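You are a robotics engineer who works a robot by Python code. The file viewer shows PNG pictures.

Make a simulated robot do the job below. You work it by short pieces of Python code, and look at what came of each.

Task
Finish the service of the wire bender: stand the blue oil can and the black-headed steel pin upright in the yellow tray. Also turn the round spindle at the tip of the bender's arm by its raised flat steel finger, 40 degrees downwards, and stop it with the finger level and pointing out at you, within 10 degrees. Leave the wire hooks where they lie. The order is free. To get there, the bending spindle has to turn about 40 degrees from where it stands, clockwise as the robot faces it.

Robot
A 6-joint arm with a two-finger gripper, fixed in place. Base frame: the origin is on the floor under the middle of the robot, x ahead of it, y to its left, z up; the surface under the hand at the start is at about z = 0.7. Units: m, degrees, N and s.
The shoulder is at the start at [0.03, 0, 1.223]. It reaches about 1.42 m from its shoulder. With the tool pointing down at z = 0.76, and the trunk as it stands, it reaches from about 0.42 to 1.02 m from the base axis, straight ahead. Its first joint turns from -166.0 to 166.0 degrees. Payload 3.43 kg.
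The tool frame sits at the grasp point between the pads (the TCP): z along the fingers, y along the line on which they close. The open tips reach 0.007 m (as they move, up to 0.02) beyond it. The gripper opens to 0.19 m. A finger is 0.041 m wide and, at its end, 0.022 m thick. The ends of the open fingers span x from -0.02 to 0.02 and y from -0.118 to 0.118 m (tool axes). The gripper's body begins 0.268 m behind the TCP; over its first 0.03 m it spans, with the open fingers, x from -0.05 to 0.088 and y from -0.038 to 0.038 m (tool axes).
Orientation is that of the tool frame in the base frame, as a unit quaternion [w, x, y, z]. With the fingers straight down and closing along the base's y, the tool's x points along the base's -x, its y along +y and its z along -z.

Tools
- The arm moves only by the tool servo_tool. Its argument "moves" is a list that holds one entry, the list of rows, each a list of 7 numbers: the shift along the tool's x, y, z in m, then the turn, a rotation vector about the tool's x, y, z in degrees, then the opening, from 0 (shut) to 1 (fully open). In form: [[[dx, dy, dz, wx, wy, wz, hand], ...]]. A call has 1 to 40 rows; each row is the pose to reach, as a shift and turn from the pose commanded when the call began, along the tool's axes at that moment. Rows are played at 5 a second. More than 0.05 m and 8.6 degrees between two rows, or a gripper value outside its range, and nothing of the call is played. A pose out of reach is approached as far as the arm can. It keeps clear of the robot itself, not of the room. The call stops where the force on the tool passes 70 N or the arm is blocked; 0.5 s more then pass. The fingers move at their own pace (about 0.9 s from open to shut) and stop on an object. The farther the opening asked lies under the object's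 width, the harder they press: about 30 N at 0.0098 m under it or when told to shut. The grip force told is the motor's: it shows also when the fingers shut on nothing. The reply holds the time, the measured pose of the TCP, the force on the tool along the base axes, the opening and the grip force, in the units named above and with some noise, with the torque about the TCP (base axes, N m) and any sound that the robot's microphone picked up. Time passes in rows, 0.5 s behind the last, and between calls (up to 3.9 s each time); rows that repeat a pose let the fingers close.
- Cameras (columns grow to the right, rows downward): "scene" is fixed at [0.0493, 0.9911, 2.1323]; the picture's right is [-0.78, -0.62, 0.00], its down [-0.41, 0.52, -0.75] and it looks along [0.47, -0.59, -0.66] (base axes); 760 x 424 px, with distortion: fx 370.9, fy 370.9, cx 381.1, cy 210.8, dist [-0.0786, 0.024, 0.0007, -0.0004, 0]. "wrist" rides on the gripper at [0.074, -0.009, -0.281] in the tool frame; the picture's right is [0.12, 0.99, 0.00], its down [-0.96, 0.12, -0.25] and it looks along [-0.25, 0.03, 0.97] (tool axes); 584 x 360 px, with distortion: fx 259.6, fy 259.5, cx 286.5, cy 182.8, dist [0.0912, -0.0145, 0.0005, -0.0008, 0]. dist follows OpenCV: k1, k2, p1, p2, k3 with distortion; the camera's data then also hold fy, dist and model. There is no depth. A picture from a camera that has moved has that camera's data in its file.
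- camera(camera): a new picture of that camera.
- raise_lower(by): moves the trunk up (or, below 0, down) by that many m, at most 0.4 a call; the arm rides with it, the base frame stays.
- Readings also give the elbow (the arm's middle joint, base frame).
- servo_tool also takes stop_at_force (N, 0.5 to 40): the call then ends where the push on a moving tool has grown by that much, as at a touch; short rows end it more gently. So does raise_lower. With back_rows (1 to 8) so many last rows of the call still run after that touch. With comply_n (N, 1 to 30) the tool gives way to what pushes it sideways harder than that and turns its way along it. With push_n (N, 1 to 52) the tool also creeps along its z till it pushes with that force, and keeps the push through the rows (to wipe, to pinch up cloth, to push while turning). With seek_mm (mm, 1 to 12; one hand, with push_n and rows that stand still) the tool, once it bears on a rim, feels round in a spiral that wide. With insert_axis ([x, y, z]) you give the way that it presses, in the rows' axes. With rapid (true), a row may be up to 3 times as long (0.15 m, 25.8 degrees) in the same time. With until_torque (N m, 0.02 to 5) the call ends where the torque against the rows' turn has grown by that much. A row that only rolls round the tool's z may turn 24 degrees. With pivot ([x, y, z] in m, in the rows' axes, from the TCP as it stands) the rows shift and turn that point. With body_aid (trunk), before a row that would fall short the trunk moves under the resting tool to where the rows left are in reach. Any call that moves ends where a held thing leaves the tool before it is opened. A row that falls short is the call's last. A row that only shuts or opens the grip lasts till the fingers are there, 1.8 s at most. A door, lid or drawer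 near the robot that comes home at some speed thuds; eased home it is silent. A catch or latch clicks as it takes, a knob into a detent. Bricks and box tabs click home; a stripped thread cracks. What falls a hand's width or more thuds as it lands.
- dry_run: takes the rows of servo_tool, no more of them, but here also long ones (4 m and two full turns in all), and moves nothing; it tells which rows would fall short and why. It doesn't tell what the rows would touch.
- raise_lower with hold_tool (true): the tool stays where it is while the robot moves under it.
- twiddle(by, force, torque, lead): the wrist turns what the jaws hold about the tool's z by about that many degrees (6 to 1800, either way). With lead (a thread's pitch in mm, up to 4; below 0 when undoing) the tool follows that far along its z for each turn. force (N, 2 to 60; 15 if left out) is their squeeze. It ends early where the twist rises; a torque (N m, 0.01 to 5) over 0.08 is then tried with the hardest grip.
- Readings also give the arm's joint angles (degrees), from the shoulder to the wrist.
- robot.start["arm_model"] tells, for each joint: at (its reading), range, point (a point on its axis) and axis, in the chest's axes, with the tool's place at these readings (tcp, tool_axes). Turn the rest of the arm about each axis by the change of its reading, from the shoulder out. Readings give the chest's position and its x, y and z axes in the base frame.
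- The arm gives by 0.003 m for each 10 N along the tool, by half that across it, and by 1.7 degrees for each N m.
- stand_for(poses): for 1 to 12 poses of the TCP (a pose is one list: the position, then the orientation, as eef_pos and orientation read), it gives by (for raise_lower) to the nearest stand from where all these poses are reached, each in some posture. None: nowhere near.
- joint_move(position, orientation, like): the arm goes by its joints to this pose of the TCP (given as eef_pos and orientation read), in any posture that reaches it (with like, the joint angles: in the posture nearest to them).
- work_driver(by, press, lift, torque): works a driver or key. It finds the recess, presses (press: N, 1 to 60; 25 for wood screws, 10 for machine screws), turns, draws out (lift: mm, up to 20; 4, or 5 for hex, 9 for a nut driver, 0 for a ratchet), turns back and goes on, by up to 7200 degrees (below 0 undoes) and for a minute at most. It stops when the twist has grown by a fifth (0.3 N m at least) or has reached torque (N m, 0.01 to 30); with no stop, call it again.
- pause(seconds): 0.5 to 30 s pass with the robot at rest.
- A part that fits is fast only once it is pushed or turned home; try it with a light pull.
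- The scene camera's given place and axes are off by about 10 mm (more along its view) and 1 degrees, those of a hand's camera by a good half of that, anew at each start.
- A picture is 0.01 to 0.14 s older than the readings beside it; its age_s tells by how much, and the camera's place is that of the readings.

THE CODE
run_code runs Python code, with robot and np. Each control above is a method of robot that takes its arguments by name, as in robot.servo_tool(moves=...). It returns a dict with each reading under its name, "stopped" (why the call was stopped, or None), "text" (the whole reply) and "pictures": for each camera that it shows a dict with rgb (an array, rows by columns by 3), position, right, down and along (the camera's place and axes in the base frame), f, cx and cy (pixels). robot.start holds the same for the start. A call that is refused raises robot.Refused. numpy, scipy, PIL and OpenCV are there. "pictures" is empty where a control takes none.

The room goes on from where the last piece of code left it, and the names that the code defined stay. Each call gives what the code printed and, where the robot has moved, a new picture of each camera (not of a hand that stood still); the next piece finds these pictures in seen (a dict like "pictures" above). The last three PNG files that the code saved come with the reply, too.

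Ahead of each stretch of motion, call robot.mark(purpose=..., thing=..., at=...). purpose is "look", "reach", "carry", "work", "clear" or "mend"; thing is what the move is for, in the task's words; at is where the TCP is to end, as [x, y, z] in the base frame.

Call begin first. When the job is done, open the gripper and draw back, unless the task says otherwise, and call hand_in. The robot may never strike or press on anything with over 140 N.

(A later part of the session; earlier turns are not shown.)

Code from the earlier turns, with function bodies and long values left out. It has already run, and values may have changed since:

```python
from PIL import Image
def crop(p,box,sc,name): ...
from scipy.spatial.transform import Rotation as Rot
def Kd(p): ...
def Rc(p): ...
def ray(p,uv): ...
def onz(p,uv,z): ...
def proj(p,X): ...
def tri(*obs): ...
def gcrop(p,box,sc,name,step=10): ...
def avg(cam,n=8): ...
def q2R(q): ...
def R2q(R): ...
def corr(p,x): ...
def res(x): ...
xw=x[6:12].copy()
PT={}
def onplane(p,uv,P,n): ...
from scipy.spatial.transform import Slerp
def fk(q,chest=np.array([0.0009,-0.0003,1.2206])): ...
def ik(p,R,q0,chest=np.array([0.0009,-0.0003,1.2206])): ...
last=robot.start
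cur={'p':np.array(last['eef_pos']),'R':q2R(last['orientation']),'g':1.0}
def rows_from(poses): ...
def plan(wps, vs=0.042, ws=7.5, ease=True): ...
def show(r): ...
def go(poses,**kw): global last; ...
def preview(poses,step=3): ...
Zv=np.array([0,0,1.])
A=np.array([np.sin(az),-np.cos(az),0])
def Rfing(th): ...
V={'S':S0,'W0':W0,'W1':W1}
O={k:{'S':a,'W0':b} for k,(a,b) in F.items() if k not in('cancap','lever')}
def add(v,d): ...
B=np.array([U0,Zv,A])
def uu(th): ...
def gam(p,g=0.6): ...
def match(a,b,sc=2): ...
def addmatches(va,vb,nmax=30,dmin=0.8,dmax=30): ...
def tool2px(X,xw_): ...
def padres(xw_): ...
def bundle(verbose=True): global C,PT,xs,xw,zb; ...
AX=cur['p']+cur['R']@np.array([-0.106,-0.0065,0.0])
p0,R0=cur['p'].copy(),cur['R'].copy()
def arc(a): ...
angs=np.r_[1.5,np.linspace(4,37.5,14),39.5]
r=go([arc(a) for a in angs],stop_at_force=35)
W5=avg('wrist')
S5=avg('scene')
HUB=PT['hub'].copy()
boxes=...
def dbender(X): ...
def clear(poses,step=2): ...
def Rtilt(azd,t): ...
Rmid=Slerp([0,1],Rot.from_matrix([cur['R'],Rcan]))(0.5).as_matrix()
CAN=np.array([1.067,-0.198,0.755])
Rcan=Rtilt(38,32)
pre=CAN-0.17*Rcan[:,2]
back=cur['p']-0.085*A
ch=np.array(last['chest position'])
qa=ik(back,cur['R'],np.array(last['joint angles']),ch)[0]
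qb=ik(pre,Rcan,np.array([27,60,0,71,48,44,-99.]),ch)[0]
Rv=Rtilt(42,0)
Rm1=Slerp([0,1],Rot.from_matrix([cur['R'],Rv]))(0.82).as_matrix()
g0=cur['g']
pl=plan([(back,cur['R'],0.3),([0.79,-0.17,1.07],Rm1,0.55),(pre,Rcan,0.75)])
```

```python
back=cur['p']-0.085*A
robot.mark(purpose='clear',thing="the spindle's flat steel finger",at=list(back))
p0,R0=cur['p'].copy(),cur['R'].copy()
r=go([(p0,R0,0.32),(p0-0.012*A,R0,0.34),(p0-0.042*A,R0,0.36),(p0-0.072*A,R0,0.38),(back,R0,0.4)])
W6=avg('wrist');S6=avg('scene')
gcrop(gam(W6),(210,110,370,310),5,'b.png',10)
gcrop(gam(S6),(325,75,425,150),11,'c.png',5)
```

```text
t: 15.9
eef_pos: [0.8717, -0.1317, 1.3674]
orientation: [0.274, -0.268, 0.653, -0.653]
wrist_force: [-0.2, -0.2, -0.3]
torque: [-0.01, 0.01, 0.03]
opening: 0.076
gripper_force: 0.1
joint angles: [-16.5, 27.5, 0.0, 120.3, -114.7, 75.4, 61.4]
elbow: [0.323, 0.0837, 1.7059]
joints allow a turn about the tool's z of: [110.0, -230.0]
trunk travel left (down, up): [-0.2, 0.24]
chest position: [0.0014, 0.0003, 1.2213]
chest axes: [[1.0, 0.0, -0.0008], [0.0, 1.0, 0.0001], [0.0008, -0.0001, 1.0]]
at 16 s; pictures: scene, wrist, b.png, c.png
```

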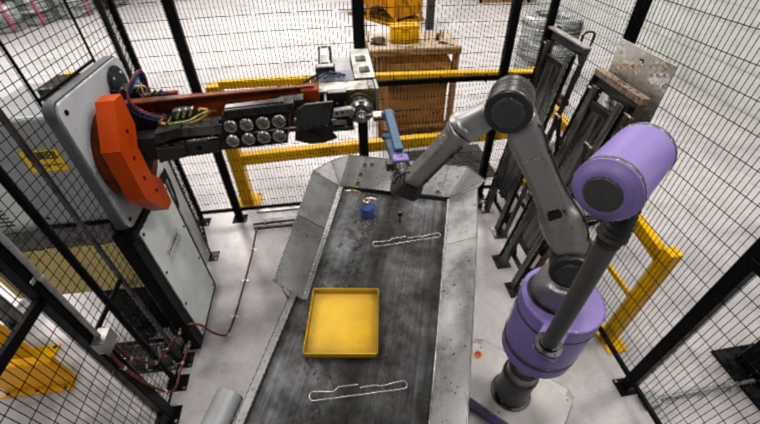

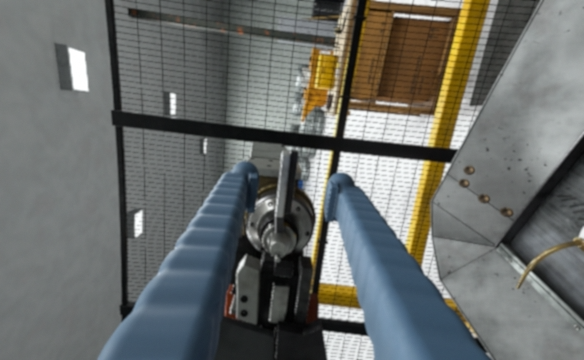

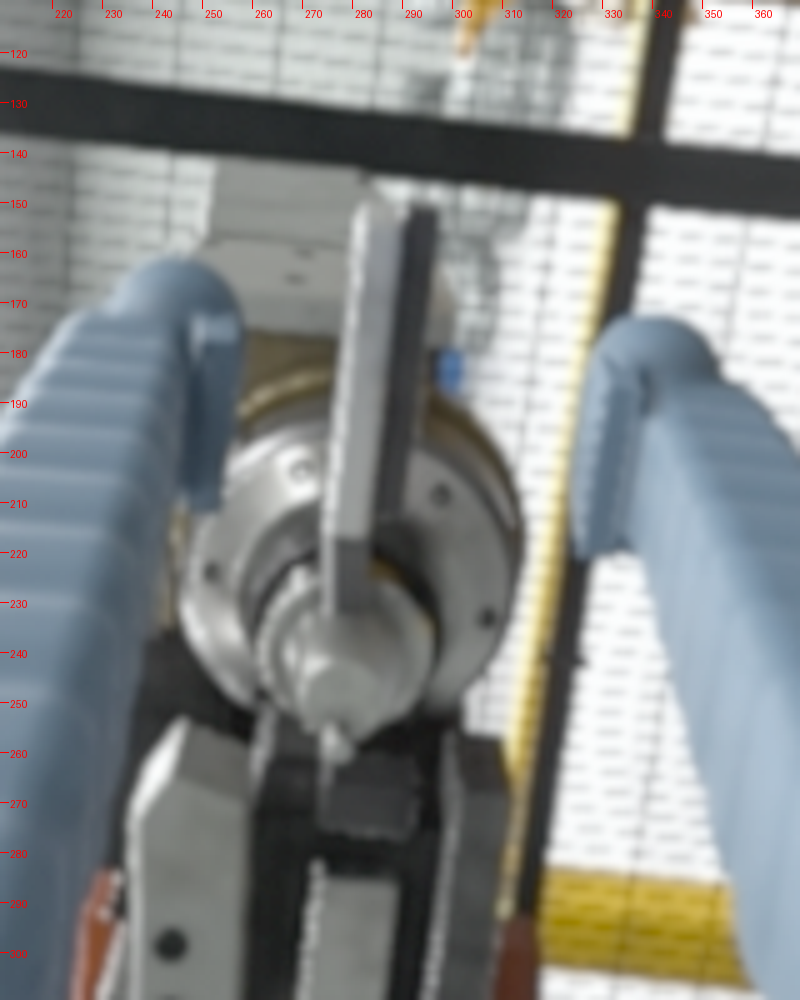

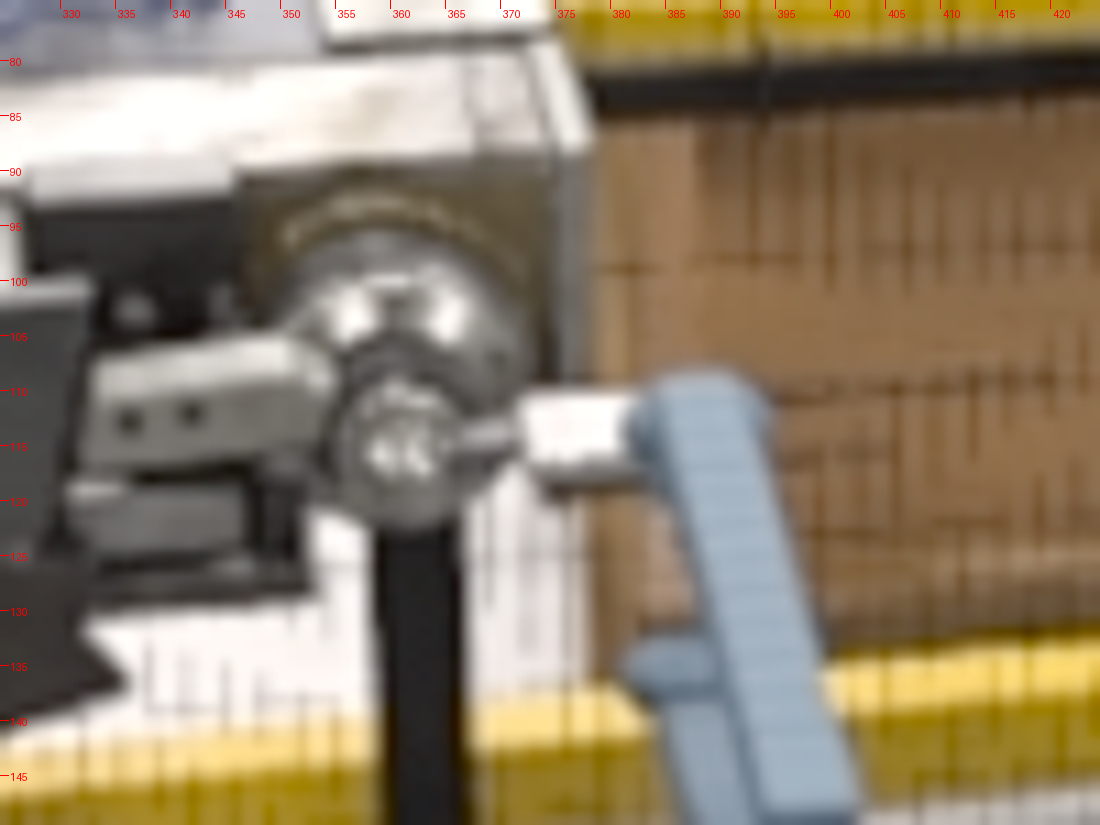

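```python
c6=corr(W6,xw)
a=onplane(c6,(290,155),PT['fTR'],A);b=onplane(c6,(283.3,217),PT['fTR'],A);d=a-b
print('finger slope',np.degrees(np.arcsin(d[2]/np.linalg.norm(d))))
pl=plan([([0.785,-0.17,1.06],Rm1,0.6),(pre,Rcan,0.8)])
clear(pl,3)
robot.mark(purpose='reach',thing='the blue oil can',at=list(pre))
r=go(pl)
W7=avg('wrist');S7=avg('scene')
gcrop(gam(W7,0.8),(0,0,584,360),2.5,'a.png',20)
gcrop(gam(W7,0.8),(210,110,400,360),4.5,'b.png',10)
```

```text
finger slope 0.31565203223617755
0 [ 0.8629 -0.1305  1.3542] [ -17.   26.    0.  121. -113.   73.   61.] 0.0 wrist [0.57 0.16 1.37] gap fore/hand/fing/cam [0.352 0.219 0.033 0.306]
3 [ 0.8138 -0.1353  1.2635] [-15.  20.  -0. 123. -99.  54.  51.] 0.0 wrist [0.55 0.14 1.42] gap fore/hand/fing/cam [0.366 0.239 0.062 0.331]
6 [ 0.7903 -0.1474  1.1713] [ -7.  19.  -0. 118. -74.  36.  24.] 0.0 wrist [0.58 0.06 1.46] gap fore/hand/fing/cam [0.302 0.204 0.125 0.299]
9 [ 0.7851 -0.164   1.0863] [  4.  26.  -0. 105. -28.  34. -25.] 0.0 wrist [ 0.67 -0.05  1.47] gap fore/hand/fing/cam [0.183 0.136 0.144 0.218]
12 [ 0.8241 -0.1933  0.995 ] [ 16.  35.  -0.  99.   9.  30. -64.] 0.0 wrist [ 0.71 -0.2   1.39] gap fore/hand/fing/cam [0.108 0.095 0.136 0.199]
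15 [ 0.9234 -0.2292  0.9332] [ 23.  49.  -0.  84.  34.  37. -88.] 0.0 wrist [ 0.77 -0.32  1.31] gap fore/hand/fing/cam [0.101 0.104 0.167 0.237]
18 [ 0.996  -0.2535  0.8992] [ 26.  59.  -0.  68.  42.  46. -92.] 0.0 wrist [ 0.82 -0.39  1.25] gap fore/hand/fing/cam [0.135 0.137 0.184 0.253]
every row is in reach
t: 20.1
eef_pos: [0.9951, -0.2528, 0.9002]
orientation: [0.257, -0.314, 0.91, 0.091]
wrist_force: [-1.0, 0.6, 0.0]
torque: [0.0, -0.07, -0.02]
opening: 0.1515
gripper_force: 0.1
joint angles: [26.2, 59.1, 0.0, 67.7, 41.0, 46.4, -91.4]
elbow: [0.4893, -0.2267, 1.4768]
joints allow a turn about the tool's z of: [260.0, -80.0]
trunk travel left (down, up): [-0.2, 0.24]
chest position: [0.0005, 0.0009, 1.2214]
chest axes: [[1.0, 0.0, -0.0009], [0.0, 1.0, 0.0], [0.0009, 0.0, 1.0]]
at 20 s; pictures: scene, wrist, a.png, b.png
```

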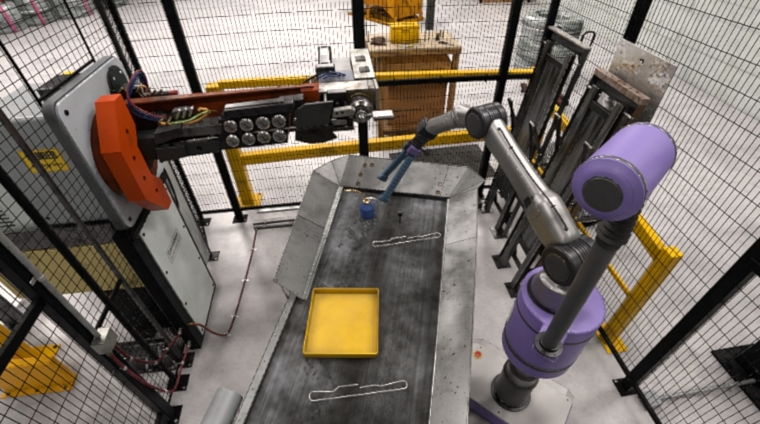

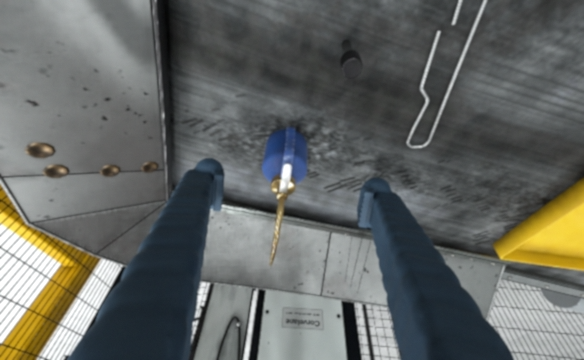

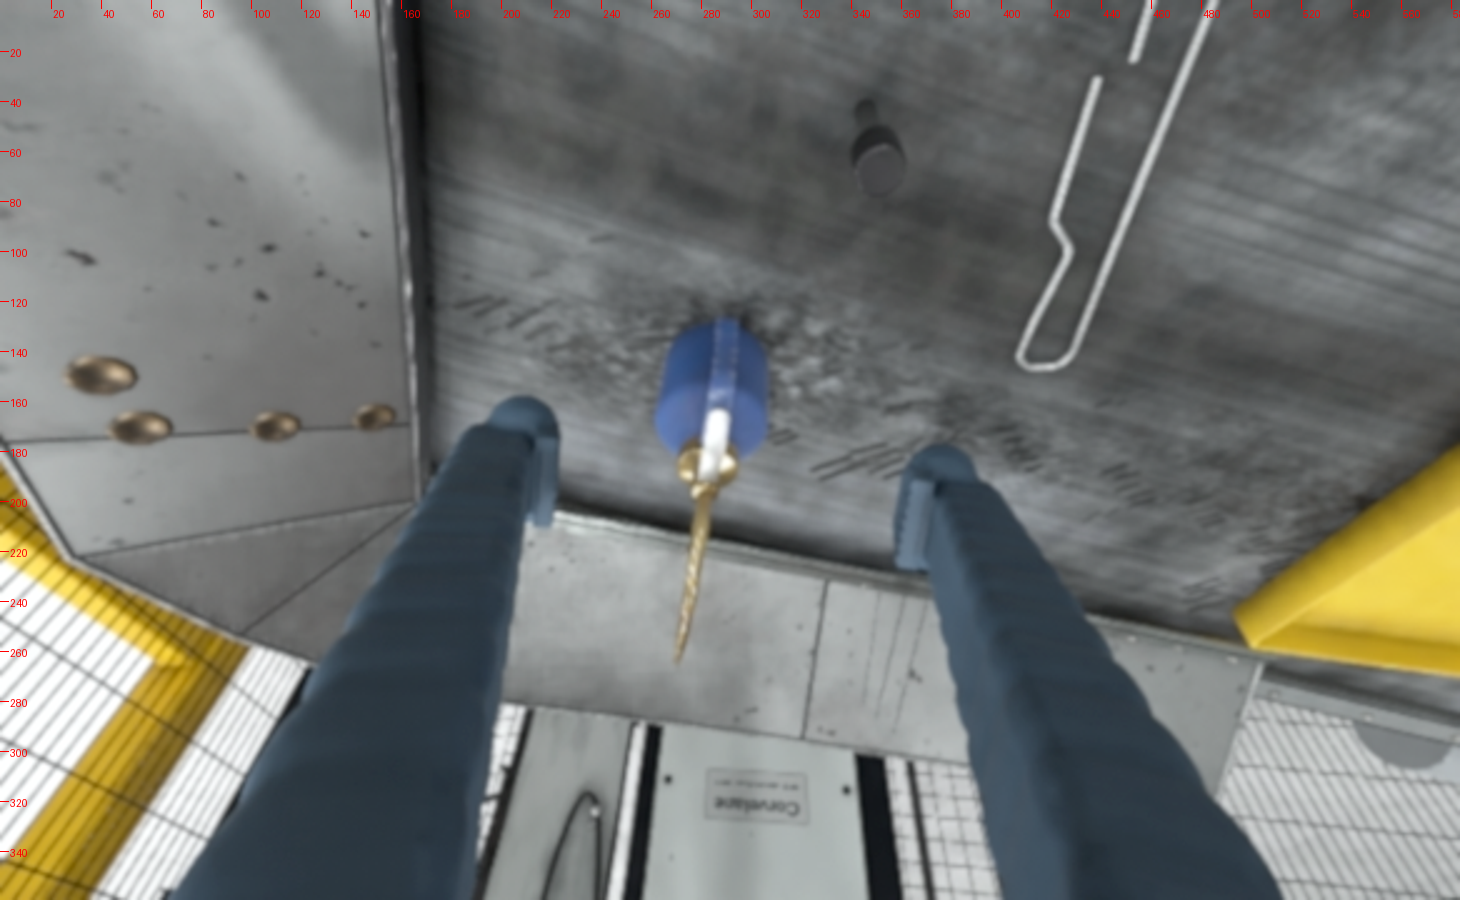

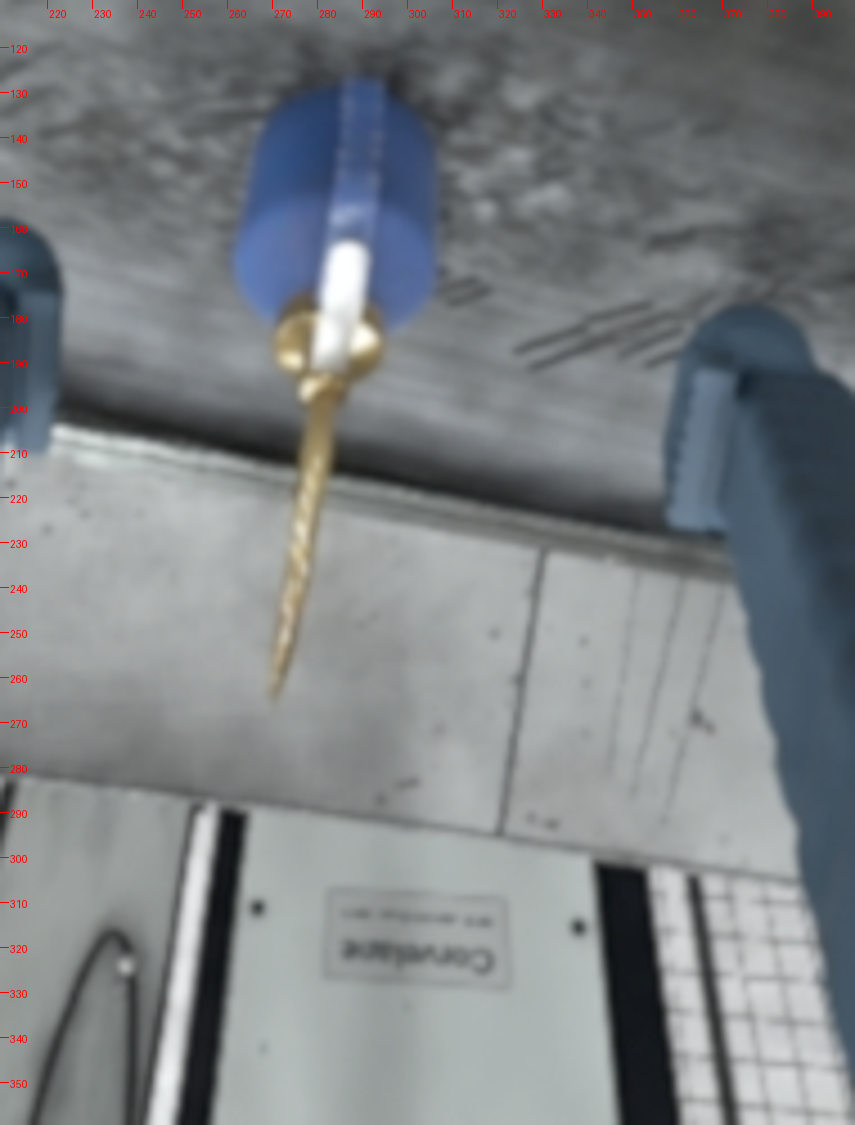

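```python
W7=avg('wrist',16)
gcrop(gam(W7,0.6),(320,10,490,160),6.5,'a.png',10)
gcrop(gam(W7,0.8),(10,130,180,230),6,'b.png',10)
gcrop(gam(W7,0.8),(460,170,584,300),6,'c.png',10)
```

```text
at 20 s; pictures: a.png, b.png, c.png
```

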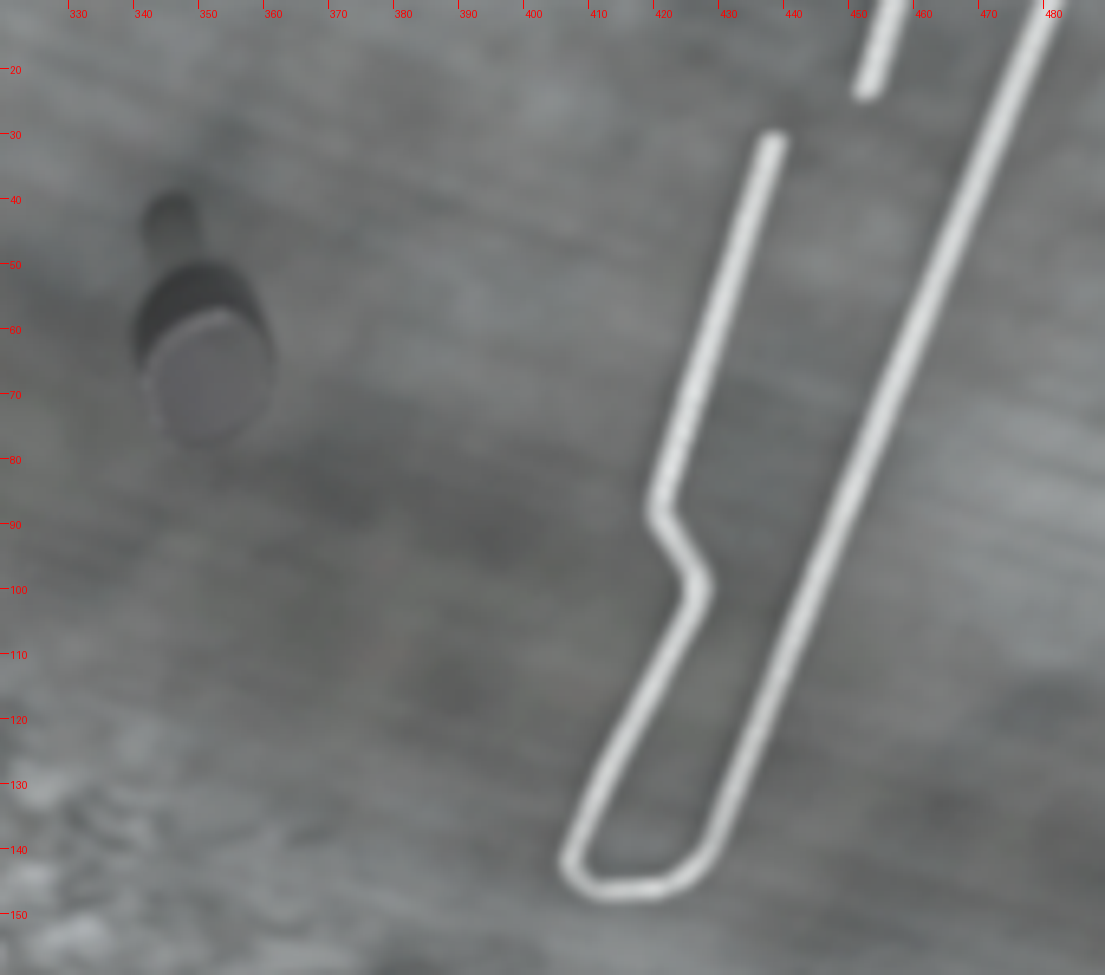

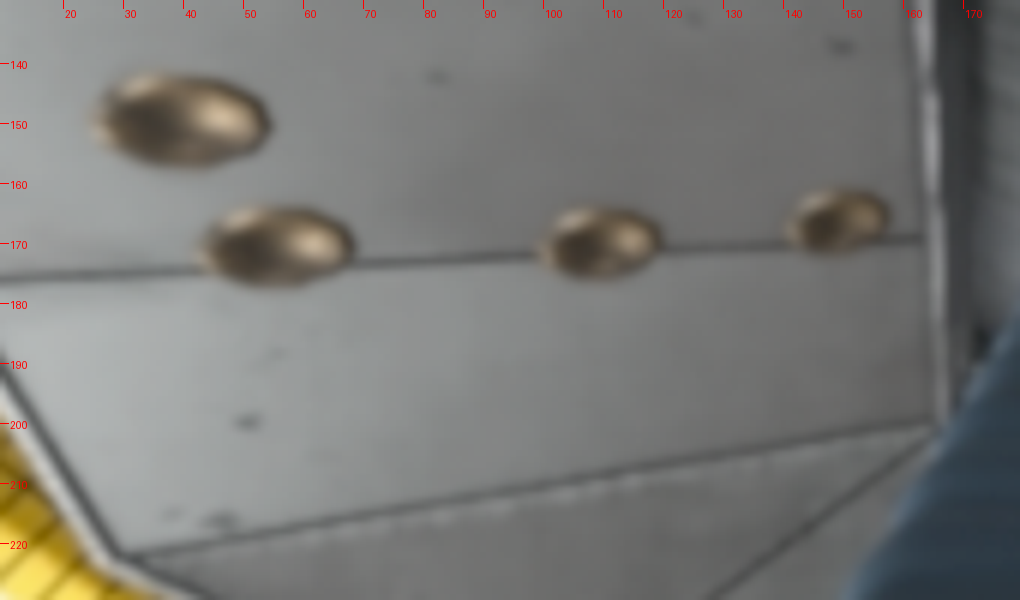

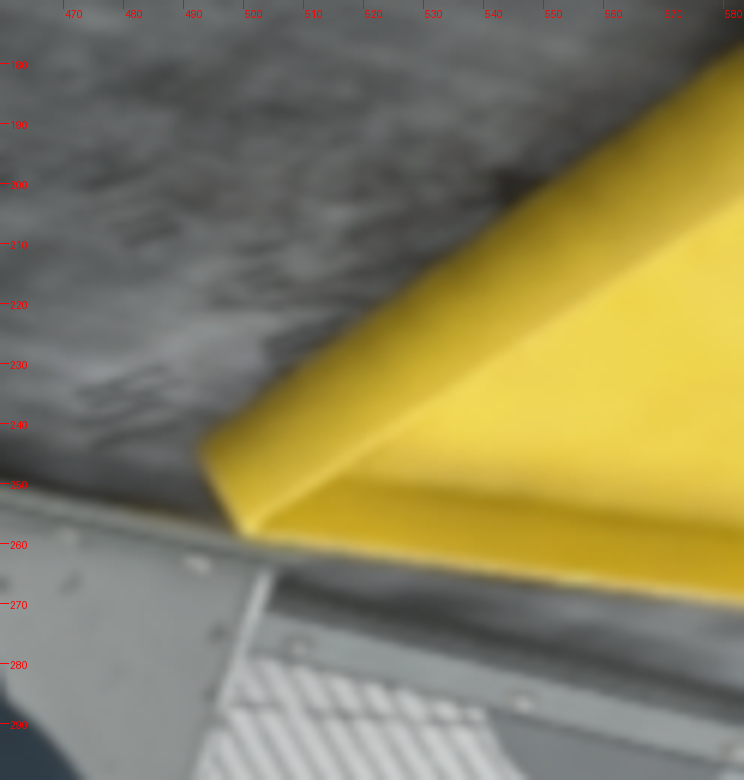

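```python
V['W7']=W7
add('W7',{'h1_endA':(452.5,24.5),'h1_endB':(438.7,30),'h1_tipL':(415.5,146.5),'b6':(40,149.5),'b5':(55.7,170.5),'b4':(109.7,170),'bolt3':(149.3,166.3),'trayB':(500.3,257.5),'spout':(270.3,264.7),'seam':(320.7,294.8),'pinfoot':(345.5,43.5)})
for k in [k for k in O if k.startswith('mW2W3')][10:]+[k for k in O if k.startswith('mW1W2')][15:]: del O[k]
bundle(['h1_endA','h1_endB','h1_tipL','b6','b5','b4','bolt3','trayA','trayB','trayC','spout','seam','pinfoot'])
def circ(c,r,z,n=40):
    t=np.linspace(0,2*np.pi,n);return np.c_[c[0]+r*np.cos(t),c[1]+r*np.sin(t),np.full(n,z)]
def overlay(p,curves,box,sc,name,g=0.7):
    from PIL import ImageDraw
    gcrop(gam(p,g),box,sc,name);im=Image.open(name);d=ImageDraw.Draw(im)
    for c in curves:
        u=(proj(p,c)-box[:2]+.5)*sc;d.line([tuple(x) for x in u],fill=(255,0,0))
    im.save(name)
for k,o in {'cap':[('S',(366,200.3)),('W0',(218.6,257.5)),('W7',(282.7,185.5))],'shoulder':[('S',(366.2,206.5)),('W0',(220.3,252.5)),('W7',(284,168))],'pintop':[('S',(399.4,212)),('W7',(351.5,67.5))]}.items():
    print(k,tri(*[(C[v],uv) for v,uv in o]))
```

```text
[0.0007 0.0063 0.0103] [-0.1417  0.7056  0.9931] [-0.0051 -0.0064  0.0024] [ 0.0816 -0.0912  0.0734] zb 0.7055091066482351 cost 35.46640318099698
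h1_endA [ 0.7869 -0.19    0.7057] sd [2.9 2.6 2.3] {'S': 0.2, 'W0': 0.3, 'W1': 0.2, 'W7': 0.1}
h1_endB [ 0.8006 -0.1959  0.7059] sd [2.8 2.6 2.3] {'S': 0.3, 'W0': 0.1, 'W1': 0.3, 'W7': 0.1}
h1_tipL [ 0.9057 -0.0422  0.7055] sd [2.8 3.1 2.6] {'S': 0.4, 'W0': 0.6, 'W7': 0.2}
bolt3 [ 1.2754 -0.3642  0.7373] sd [4.4 2.8 4. ] {'S': 0.2, 'W0': 0.9, 'W1': 0.2, 'W7': 0.3}
trayA [0.6906 0.1848 0.7386] sd [4.2 3.2 6.1] {'S': 0.2, 'W0': 0.2}
trayB [0.9253 0.3651 0.739 ] sd [3.2 3.1 3. ] {'S': 0.3, 'W0': 0.1, 'W7': 0.1}
trayC [0.5015 0.4362 0.74  ] sd [4.1 3.5 5.2] {'S': 0.1, 'W0': 0.1}
pinfoot [ 0.8896 -0.2656  0.7002] sd [2.7 2.6 3.1] {'S': 0.4, 'W0': 0.3, 'W1': 0.5, 'W7': 0.2}
spout [ 1.1694 -0.1335  0.8834] sd [2.8 2.1 2.1] {'S': 0.5, 'W0': 0.7, 'W1': 0.4, 'W7': 0.1}
seam [1.2726 0.1188 0.8296] sd [3.3 2.6 2.6] {'S': 0.3, 'W0': 0.3, 'W7': 0.0}
b4 [ 1.2907 -0.4103  0.7733] sd [4.9 2.9 4. ] {'W1': 0.2, 'S': 0.2, 'W7': 0.0}
b5 [ 1.2982 -0.4636  0.811 ] sd [5.3 3.2 3.9] {'W1': 0.1, 'S': 0.1, 'W7': 0.0}
b6 [ 1.2607 -0.4871  0.8144] sd [5.4 3.3 4.2] {'W1': 0.1, 'S': 0.1, 'W7': 0.0}
cap (array([ 1.0716, -0.2018,  0.8076]), [0.0027860379240244658, 0.0031816606658432323, 0.0014095797443446061])
shoulder (array([ 1.0721, -0.2028,  0.764 ]), [0.0011937956585580702, 0.0019277861693358029, 0.0007682216536180035])
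pintop (array([ 0.8902, -0.2652,  0.777 ]), [0.0004402294573397656, 0.00044022945733982117])
at 20 s; pictures: none, as the robot has not moved
```

```python
cc=np.array([1.0725,-0.2025]);cr=0.0355
cv=[circ(cc,cr,0.703),circ(cc,cr,0.765),circ(cc,0.018,0.808)]
pc=np.array([0.890,-0.2655]);pv=[circ(pc,0.005,0.703),circ(pc,0.0105,0.757),circ(pc,0.0105,0.777)]
overlay(C['W7'],cv+pv,(245,30,375,210),6,'a.png')
overlay(C['S'],cv+pv,(345,185,415,230),14,'b.png')
print(Rcan.T@(np.r_[cc,0.742]-cur['p']))
```

```text
[ 0.0056 -0.0069  0.1819]
at 20 s; pictures: a.png, b.png
```

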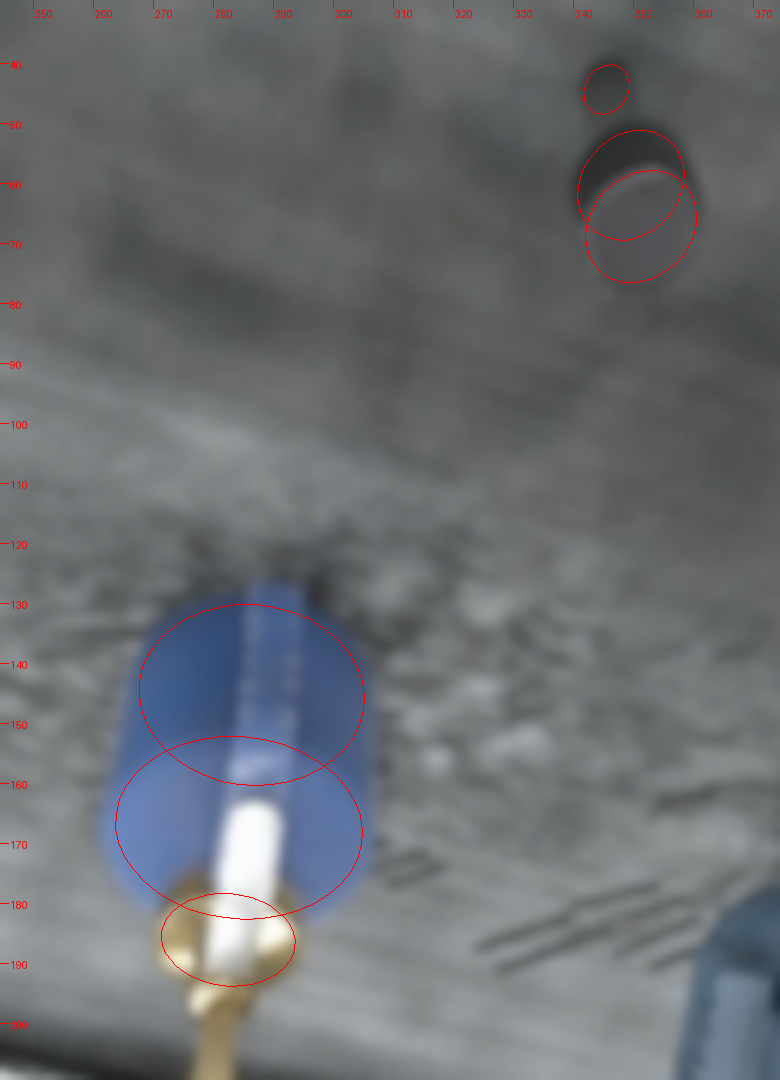

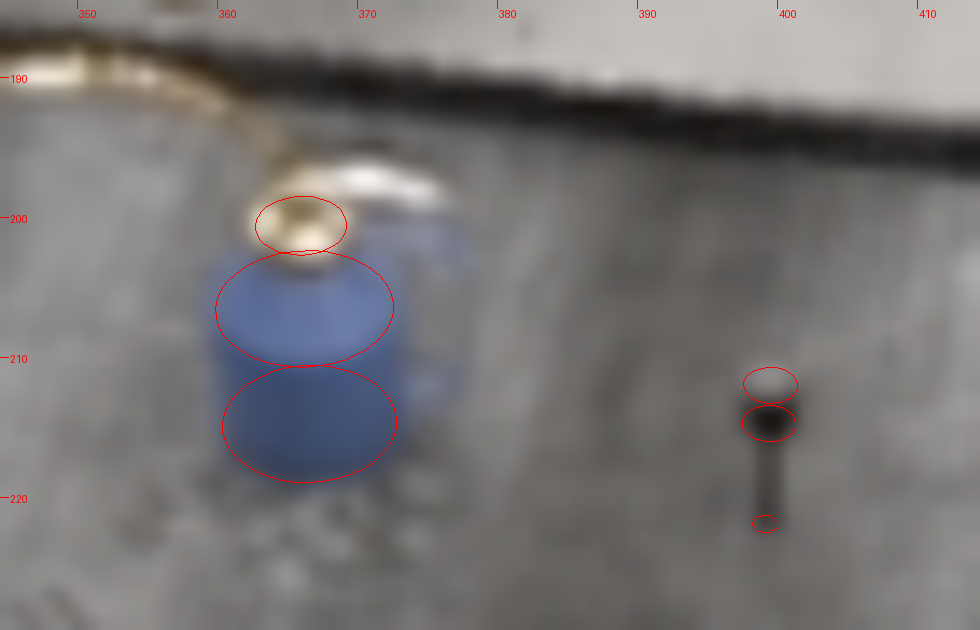

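```python
CAN=np.array([1.072,-0.2022,0.743])
robot.mark(purpose='reach',thing='the blue oil can',at=list(CAN))
pl=plan([(CAN-0.07*Rcan[:,2],Rcan,0.66),(CAN,Rcan,0.58)],vs=0.032)
r=go(pl,)
W8=avg('wrist');S8=avg('scene')
gcrop(gam(W8,0.8),(200,110,390,330),4.5,'b.png',10)
gcrop(gam(S8,0.8),(335,160,425,235),11,'c.png',10)
```

```text
t: 22.2
eef_pos: [1.0724, -0.2034, 0.7446]
orientation: [0.262, -0.312, 0.909, 0.091]
wrist_force: [-0.2, 0.3, 0.0]
torque: [-0.01, 0.0, 0.0]
opening: 0.11
gripper_force: 0.1
joint angles: [21.4, 75.1, 0.0, 52.7, 42.5, 42.8, -88.8]
elbow: [0.5516, -0.2065, 1.3245]
joints allow a turn about the tool's z of: [260.0, -80.0]
trunk travel left (down, up): [-0.2, 0.24]
chest position: [0.0007, 0.0009, 1.2214]
chest axes: [[1.0, 0.0, -0.001], [0.0, 1.0, 0.0], [0.001, 0.0, 1.0]]
at 22 s; pictures: scene, wrist, b.png, c.png
```

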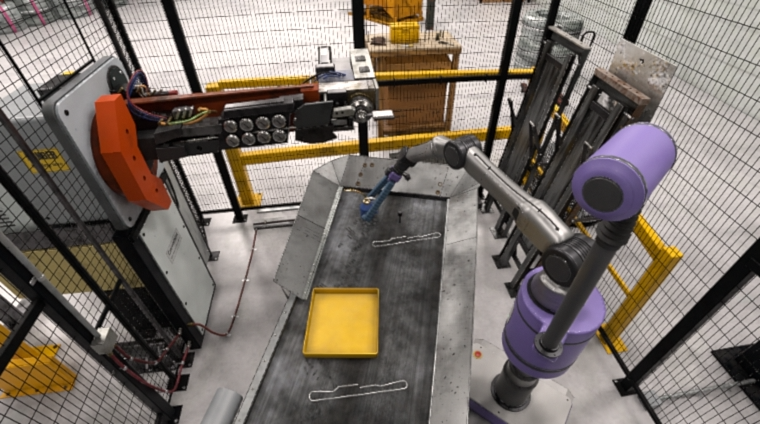

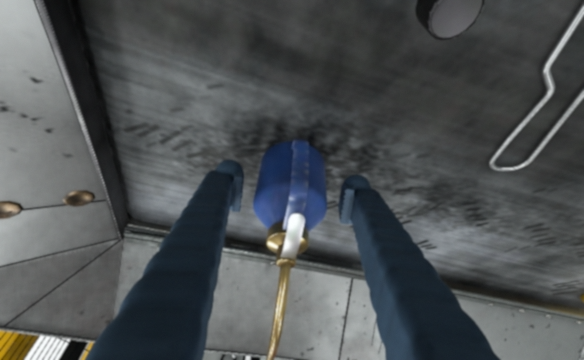

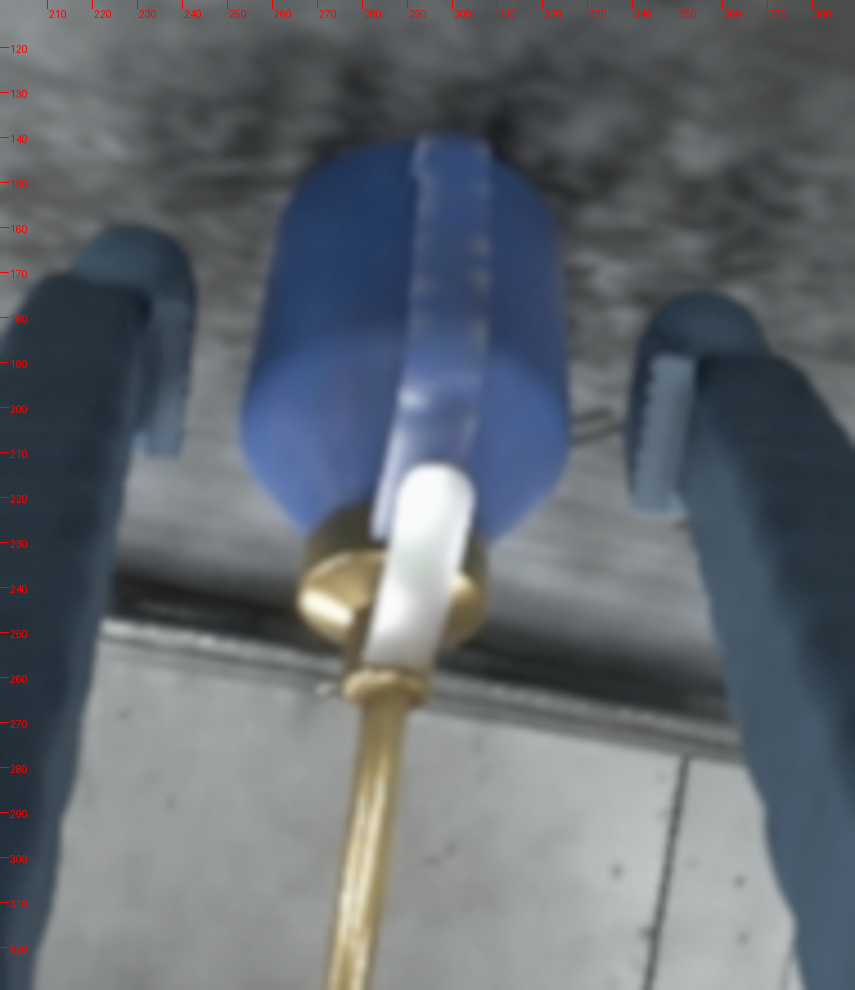

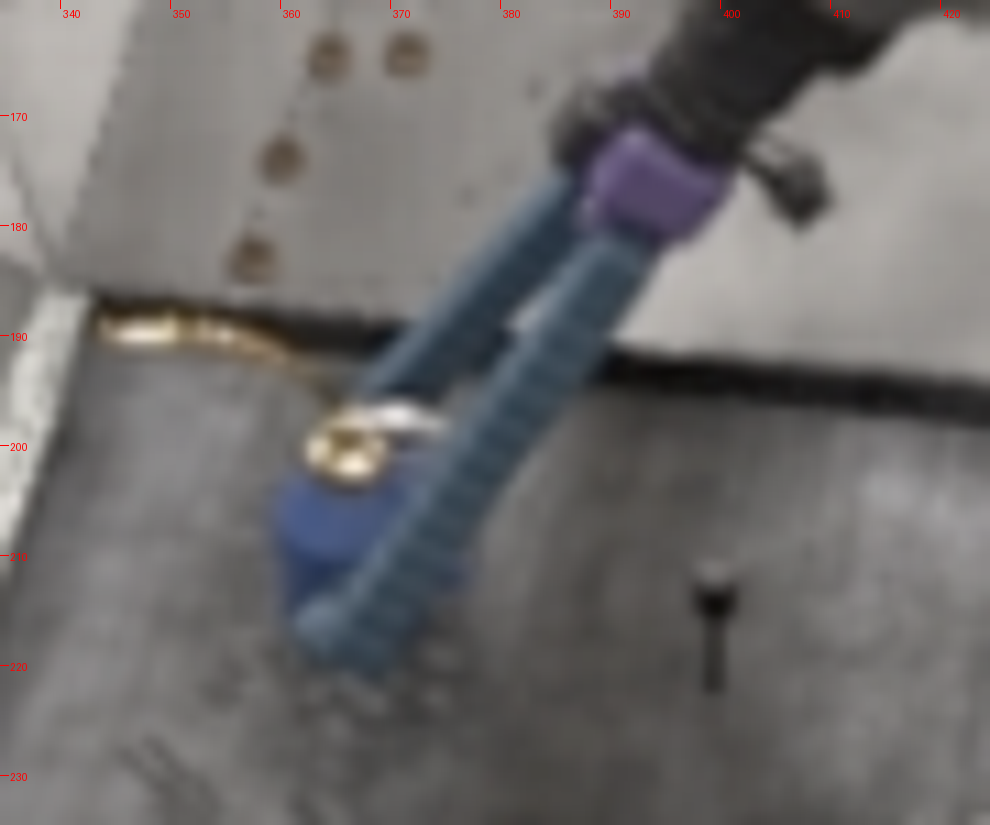

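```python
r=go([(CAN,Rcan,0.45),(CAN,Rcan,0.33)])
TC=(PT['trayB']+PT['trayC'])/2; e1=PT['trayB']-PT['trayA'];e1[2]=0;e1/=np.linalg.norm(e1);e2=np.array([-e1[1],e1[0],0])
DC=TC+0.06*e2-0.005*e1; DC[2]=CAN[2]
print(TC,e1,DC)
Rd=Rtilt(38,32)
pl=plan([(CAN+[-0.005,0.005,0.04],Rcan,0.33),(CAN+[-0.09,0.09,0.085],Rcan,0.33),(DC+[0.05,-0.09,0.085],Rd,0.33),(DC+[0,0,0.035],Rd,0.33)])
clear(pl,2)
```

```text
t: 23.1
eef_pos: [1.0724, -0.2039, 0.7445]
orientation: [0.262, -0.311, 0.909, 0.09]
wrist_force: [0.3, -1.2, 0.5]
mean force: [-0.18, -0.76, 0.25]
torque: [0.03, 0.0, -0.04]
opening: 0.0777
gripper_force: 29.3
joint angles: [21.4, 75.1, 0.0, 52.6, 42.4, 42.9, -88.7]
elbow: [0.5516, -0.2065, 1.3245]
joints allow a turn about the tool's z of: [260.0, -80.0]
trunk travel left (down, up): [-0.2, 0.24]
chest position: [0.0009, 0.0008, 1.2214]
chest axes: [[1.0, 0.0, -0.0012], [0.0, 1.0, 0.0001], [0.0012, -0.0001, 1.0]]
[0.7134 0.4006 0.7395] [0.7929 0.6093 0.    ] [0.6728 0.4452 0.743 ]
0 [ 1.0712 -0.2014  0.7593] [ 21.  74.  -0.  53.  42.  43. -88.] 0.0 wrist [ 0.9  -0.34  1.11] gap fore/hand/fing/cam [0.13  0.146 0.269 0.31 ]
2 [ 1.0396 -0.1718  0.8099] [ 20.  66.  -0.  65.  45.  40. -92.] 0.0 wrist [ 0.87 -0.31  1.16] gap fore/hand/fing/cam [0.1   0.114 0.221 0.266]
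4 [ 0.9844 -0.1151  0.8279] [  18.   59.   -0.   82.   54.   33. -101.] 0.0 wrist [ 0.81 -0.25  1.18] gap fore/hand/fing/cam [0.1   0.132 0.218 0.27 ]
6 [ 0.9368 -0.0488  0.828 ] [  14.   54.   -0.   94.   67.   27. -112.] 0.0 wrist [ 0.76 -0.18  1.18] gap fore/hand/fing/cam [0.127 0.149 0.213 0.284]
8 [0.8946 0.021  0.828 ] [   9.   51.   -0.  103.   83.   23. -125.] 0.0 wrist [ 0.72 -0.11  1.18] gap fore/hand/fing/cam [0.162 0.168 0.209 0.282]
10 [0.8559 0.0928 0.828 ] [   4.   49.   -0.  110.  100.   21. -138.] 0.0 wrist [ 0.68 -0.04  1.18] gap fore/hand/fing/cam [0.202 0.191 0.227 0.297]
12 [0.8192 0.1657 0.828 ] [  -3.   47.   -0.  116.  119.   20. -151.] 0.0 wrist [0.65 0.03 1.18] gap fore/hand/fing/cam [0.244 0.234 0.266 0.328]
14 [0.783  0.2389 0.828 ] [ -10.   46.   -0.  120.  135.   21. -161.] 0.0 wrist [0.61 0.1  1.18] gap fore/hand/fing/cam [0.295 0.289 0.32  0.374]
16 [0.7462 0.3117 0.828 ] [ -18.   45.   -0.  123.  150.   21. -169.] 0.0 wrist [0.57 0.18 1.18] gap fore/hand/fing/cam [0.356 0.354 0.384 0.43 ]
18 [0.7076 0.3826 0.821 ] [ -26.   46.   -0.  124.  163.   22. -174.] 0.0 wrist [0.53 0.25 1.17] gap fore/hand/fing/cam [0.424 0.425 0.456 0.496]
20 [0.6788 0.4345 0.7855] [ -32.   50.   -0.  123.  173.   25. -178.] 0.0 wrist [0.51 0.3  1.14] gap fore/hand/fing/cam [0.479 0.484 0.52  0.557]
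21 [0.6728 0.4452 0.778 ] [ -33.   50.   -0.  123.  174.   25. -179.] 0.0 wrist [0.5  0.31 1.13] gap fore/hand/fing/cam [0.489 0.496 0.534 0.57 ]
would fall short: row 20, 21, 22 (row 20: joint 6 at its end (1 is at the shoulder); short by 0.037 m and 1.0 degrees; another posture of the arm reaches the last pose; with body_aid the robot looks for a place from which the rows are in reach)
at 23 s; pictures: scene, wrist
```

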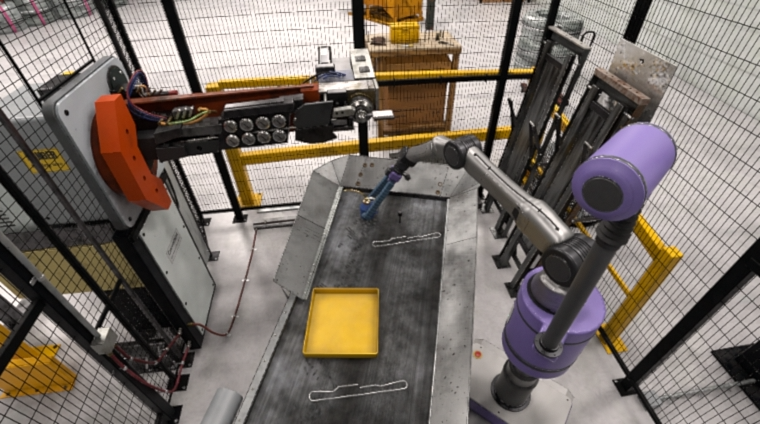

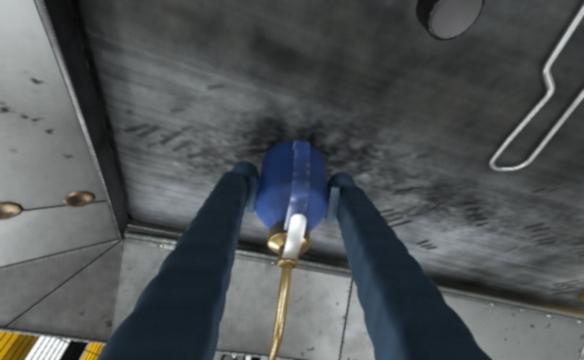

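```python
DC=TC+0.045*e2+0.02*e1; DC[2]=CAN[2]
for azd in (85,100):
    Rd=Rtilt(azd,32)
    pl=plan([(CAN+[-0.005,0.005,0.04],Rcan,0.33),(CAN+[-0.08,0.10,0.085],Rtilt(44,32),0.33),(DC+[0.05,-0.09,0.085],Rtilt(azd-5,32),0.33),(DC+[0,0,0.035],Rd,0.33)])
    clear(pl,3)
```

```text
0 [ 1.0711 -0.2014  0.759 ] [ 21.  74.  -0.  53.  42.  43. -88.] 0.0 wrist [ 0.9  -0.34  1.11] gap fore/hand/fing/cam [0.13  0.146 0.269 0.31 ]
3 [ 1.0198 -0.1402  0.8217] [ 19.  64.   0.  70.  46.  40. -96.] 0.0 wrist [ 0.86 -0.29  1.17] gap fore/hand/fing/cam [0.09  0.106 0.21  0.256]
6 [ 0.9537 -0.0405  0.828 ] [  15.   58.    0.   84.   54.   36. -109.] 0.0 wrist [ 0.81 -0.21  1.18] gap fore/hand/fing/cam [0.096 0.125 0.2   0.27 ]
9 [0.8967 0.0653 0.828 ] [   9.   54.    0.   93.   60.   34. -118.] 0.0 wrist [ 0.78 -0.12  1.18] gap fore/hand/fing/cam [0.117 0.126 0.176 0.243]
12 [0.8438 0.1734 0.828 ] [   2.   52.    0.   99.   65.   33. -125.] 0.0 wrist [ 0.75 -0.03  1.18] gap fore/hand/fing/cam [0.136 0.138 0.195 0.238]
15 [0.7915 0.2817 0.828 ] [  -6.   51.    0.  103.   68.   32. -129.] 0.0 wrist [0.73 0.07 1.18] gap fore/hand/fing/cam [0.171 0.176 0.257 0.265]
18 [0.7361 0.3872 0.8205] [ -14.   51.    0.  104.   71.   31. -132.] 0.0 wrist [0.7  0.17 1.17] gap fore/hand/fing/cam [0.241 0.246 0.346 0.327]
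21 [0.7018 0.4485 0.778 ] [ -19.   55.    0.  104.   78.   30. -138.] 0.0 wrist [0.68 0.23 1.13] gap fore/hand/fing/cam [0.3   0.305 0.42  0.395]
every row is in reach
0 [ 1.0711 -0.2014  0.759 ] [ 21.  74.  -0.  53.  42.  43. -88.] 0.0 wrist [ 0.9  -0.34  1.11] gap fore/hand/fing/cam [0.13  0.146 0.269 0.31 ]
3 [ 1.0198 -0.1402  0.8217] [ 19.  64.   0.  70.  46.  40. -96.] 0.0 wrist [ 0.86 -0.29  1.17] gap fore/hand/fing/cam [0.09  0.106 0.21  0.256]
6 [ 0.9537 -0.0405  0.828 ] [  15.   58.    0.   83.   53.   38. -109.] 0.0 wrist [ 0.82 -0.21  1.18] gap fore/hand/fing/cam [0.093 0.123 0.199 0.267]
9 [0.8967 0.0653 0.828 ] [  10.   56.    0.   90.   55.   38. -118.] 0.0 wrist [ 0.8  -0.13  1.18] gap fore/hand/fing/cam [0.103 0.115 0.171 0.236]
12 [0.8438 0.1734 0.828 ] [   3.   54.    0.   94.   56.   39. -124.] 0.0 wrist [ 0.79 -0.04  1.18] gap fore/hand/fing/cam [0.105 0.109 0.179 0.216]
15 [0.7915 0.2817 0.828 ] [  -5.   54.    0.   95.   54.   40. -127.] 0.0 wrist [0.78 0.06 1.18] gap fore/hand/fing/cam [0.124 0.129 0.237 0.229]
18 [0.7361 0.3872 0.8205] [ -13.   54.    0.   95.   54.   41. -128.] 0.0 wrist [0.76 0.17 1.17] gap fore/hand/fing/cam [0.195 0.2   0.326 0.288]
21 [0.7018 0.4485 0.778 ] [ -18.   58.    0.   94.   58.   38. -132.] 0.0 wrist [0.74 0.23 1.13] gap fore/hand/fing/cam [0.261 0.266 0.401 0.361]
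every row is in reach
at 23 s; pictures: scene, wrist
```

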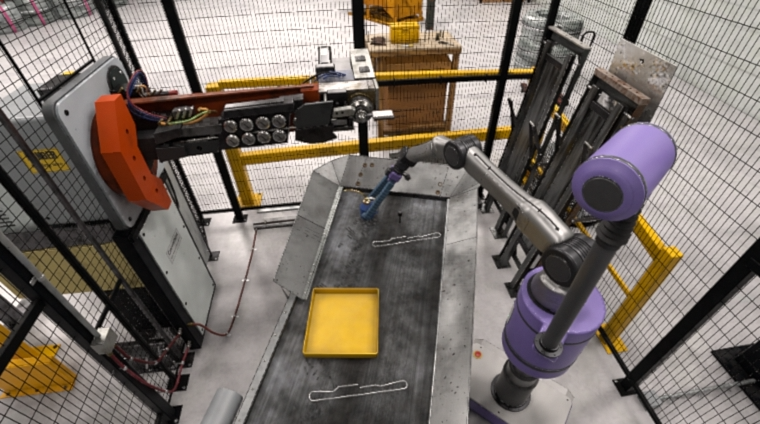

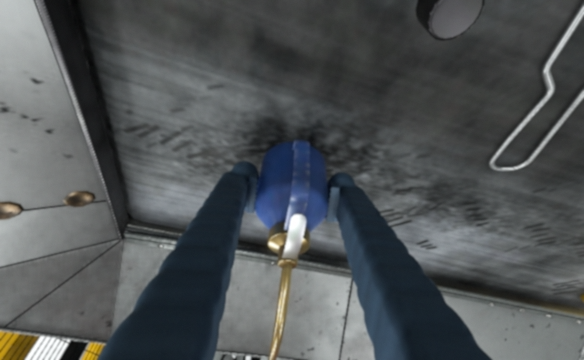

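```python
Rd=Rtilt(80,32)
pl=plan([(CAN+[-0.006,0.005,0.04],Rcan,0.33),(CAN+[-0.09,0.10,0.078],Rtilt(44,32),0.33),(DC+[0.045,-0.08,0.078],Rtilt(75,32),0.33),(DC+[0,0,0.022],Rd,0.33)],vs=0.038)
robot.mark(purpose='carry',thing='the blue oil can',at=list(DC+[0,0,0.004]))
r=go(pl)
W9=avg('wrist');S9=avg('scene')
gcrop(gam(W9,0.8),(200,110,390,330),4.5,'b.png',10)
gcrop(gam(S9,0.8),(280,250,420,370),7,'c.png',10)
```

```text
t: 28.4
eef_pos: [0.7024, 0.4485, 0.7667]
orientation: [0.211, -0.618, 0.736, 0.179]
wrist_force: [0.1, 0.3, -3.2]
torque: [0.02, 0.02, 0.01]
opening: 0.0777
gripper_force: 29.7
joint angles: [-20.1, 55.0, 0.0, 106.2, 87.1, 27.4, -142.5]
elbow: [0.4929, 0.1663, 1.5151]
joints allow a turn about the tool's z of: [310.0, -30.0]
trunk travel left (down, up): [-0.2, 0.24]
chest position: [0.0009, 0.0007, 1.2214]
chest axes: [[1.0, 0.0, -0.0012], [0.0, 1.0, 0.0002], [0.0012, -0.0002, 1.0]]
at 28 s; pictures: scene, wrist, b.png, c.png
```

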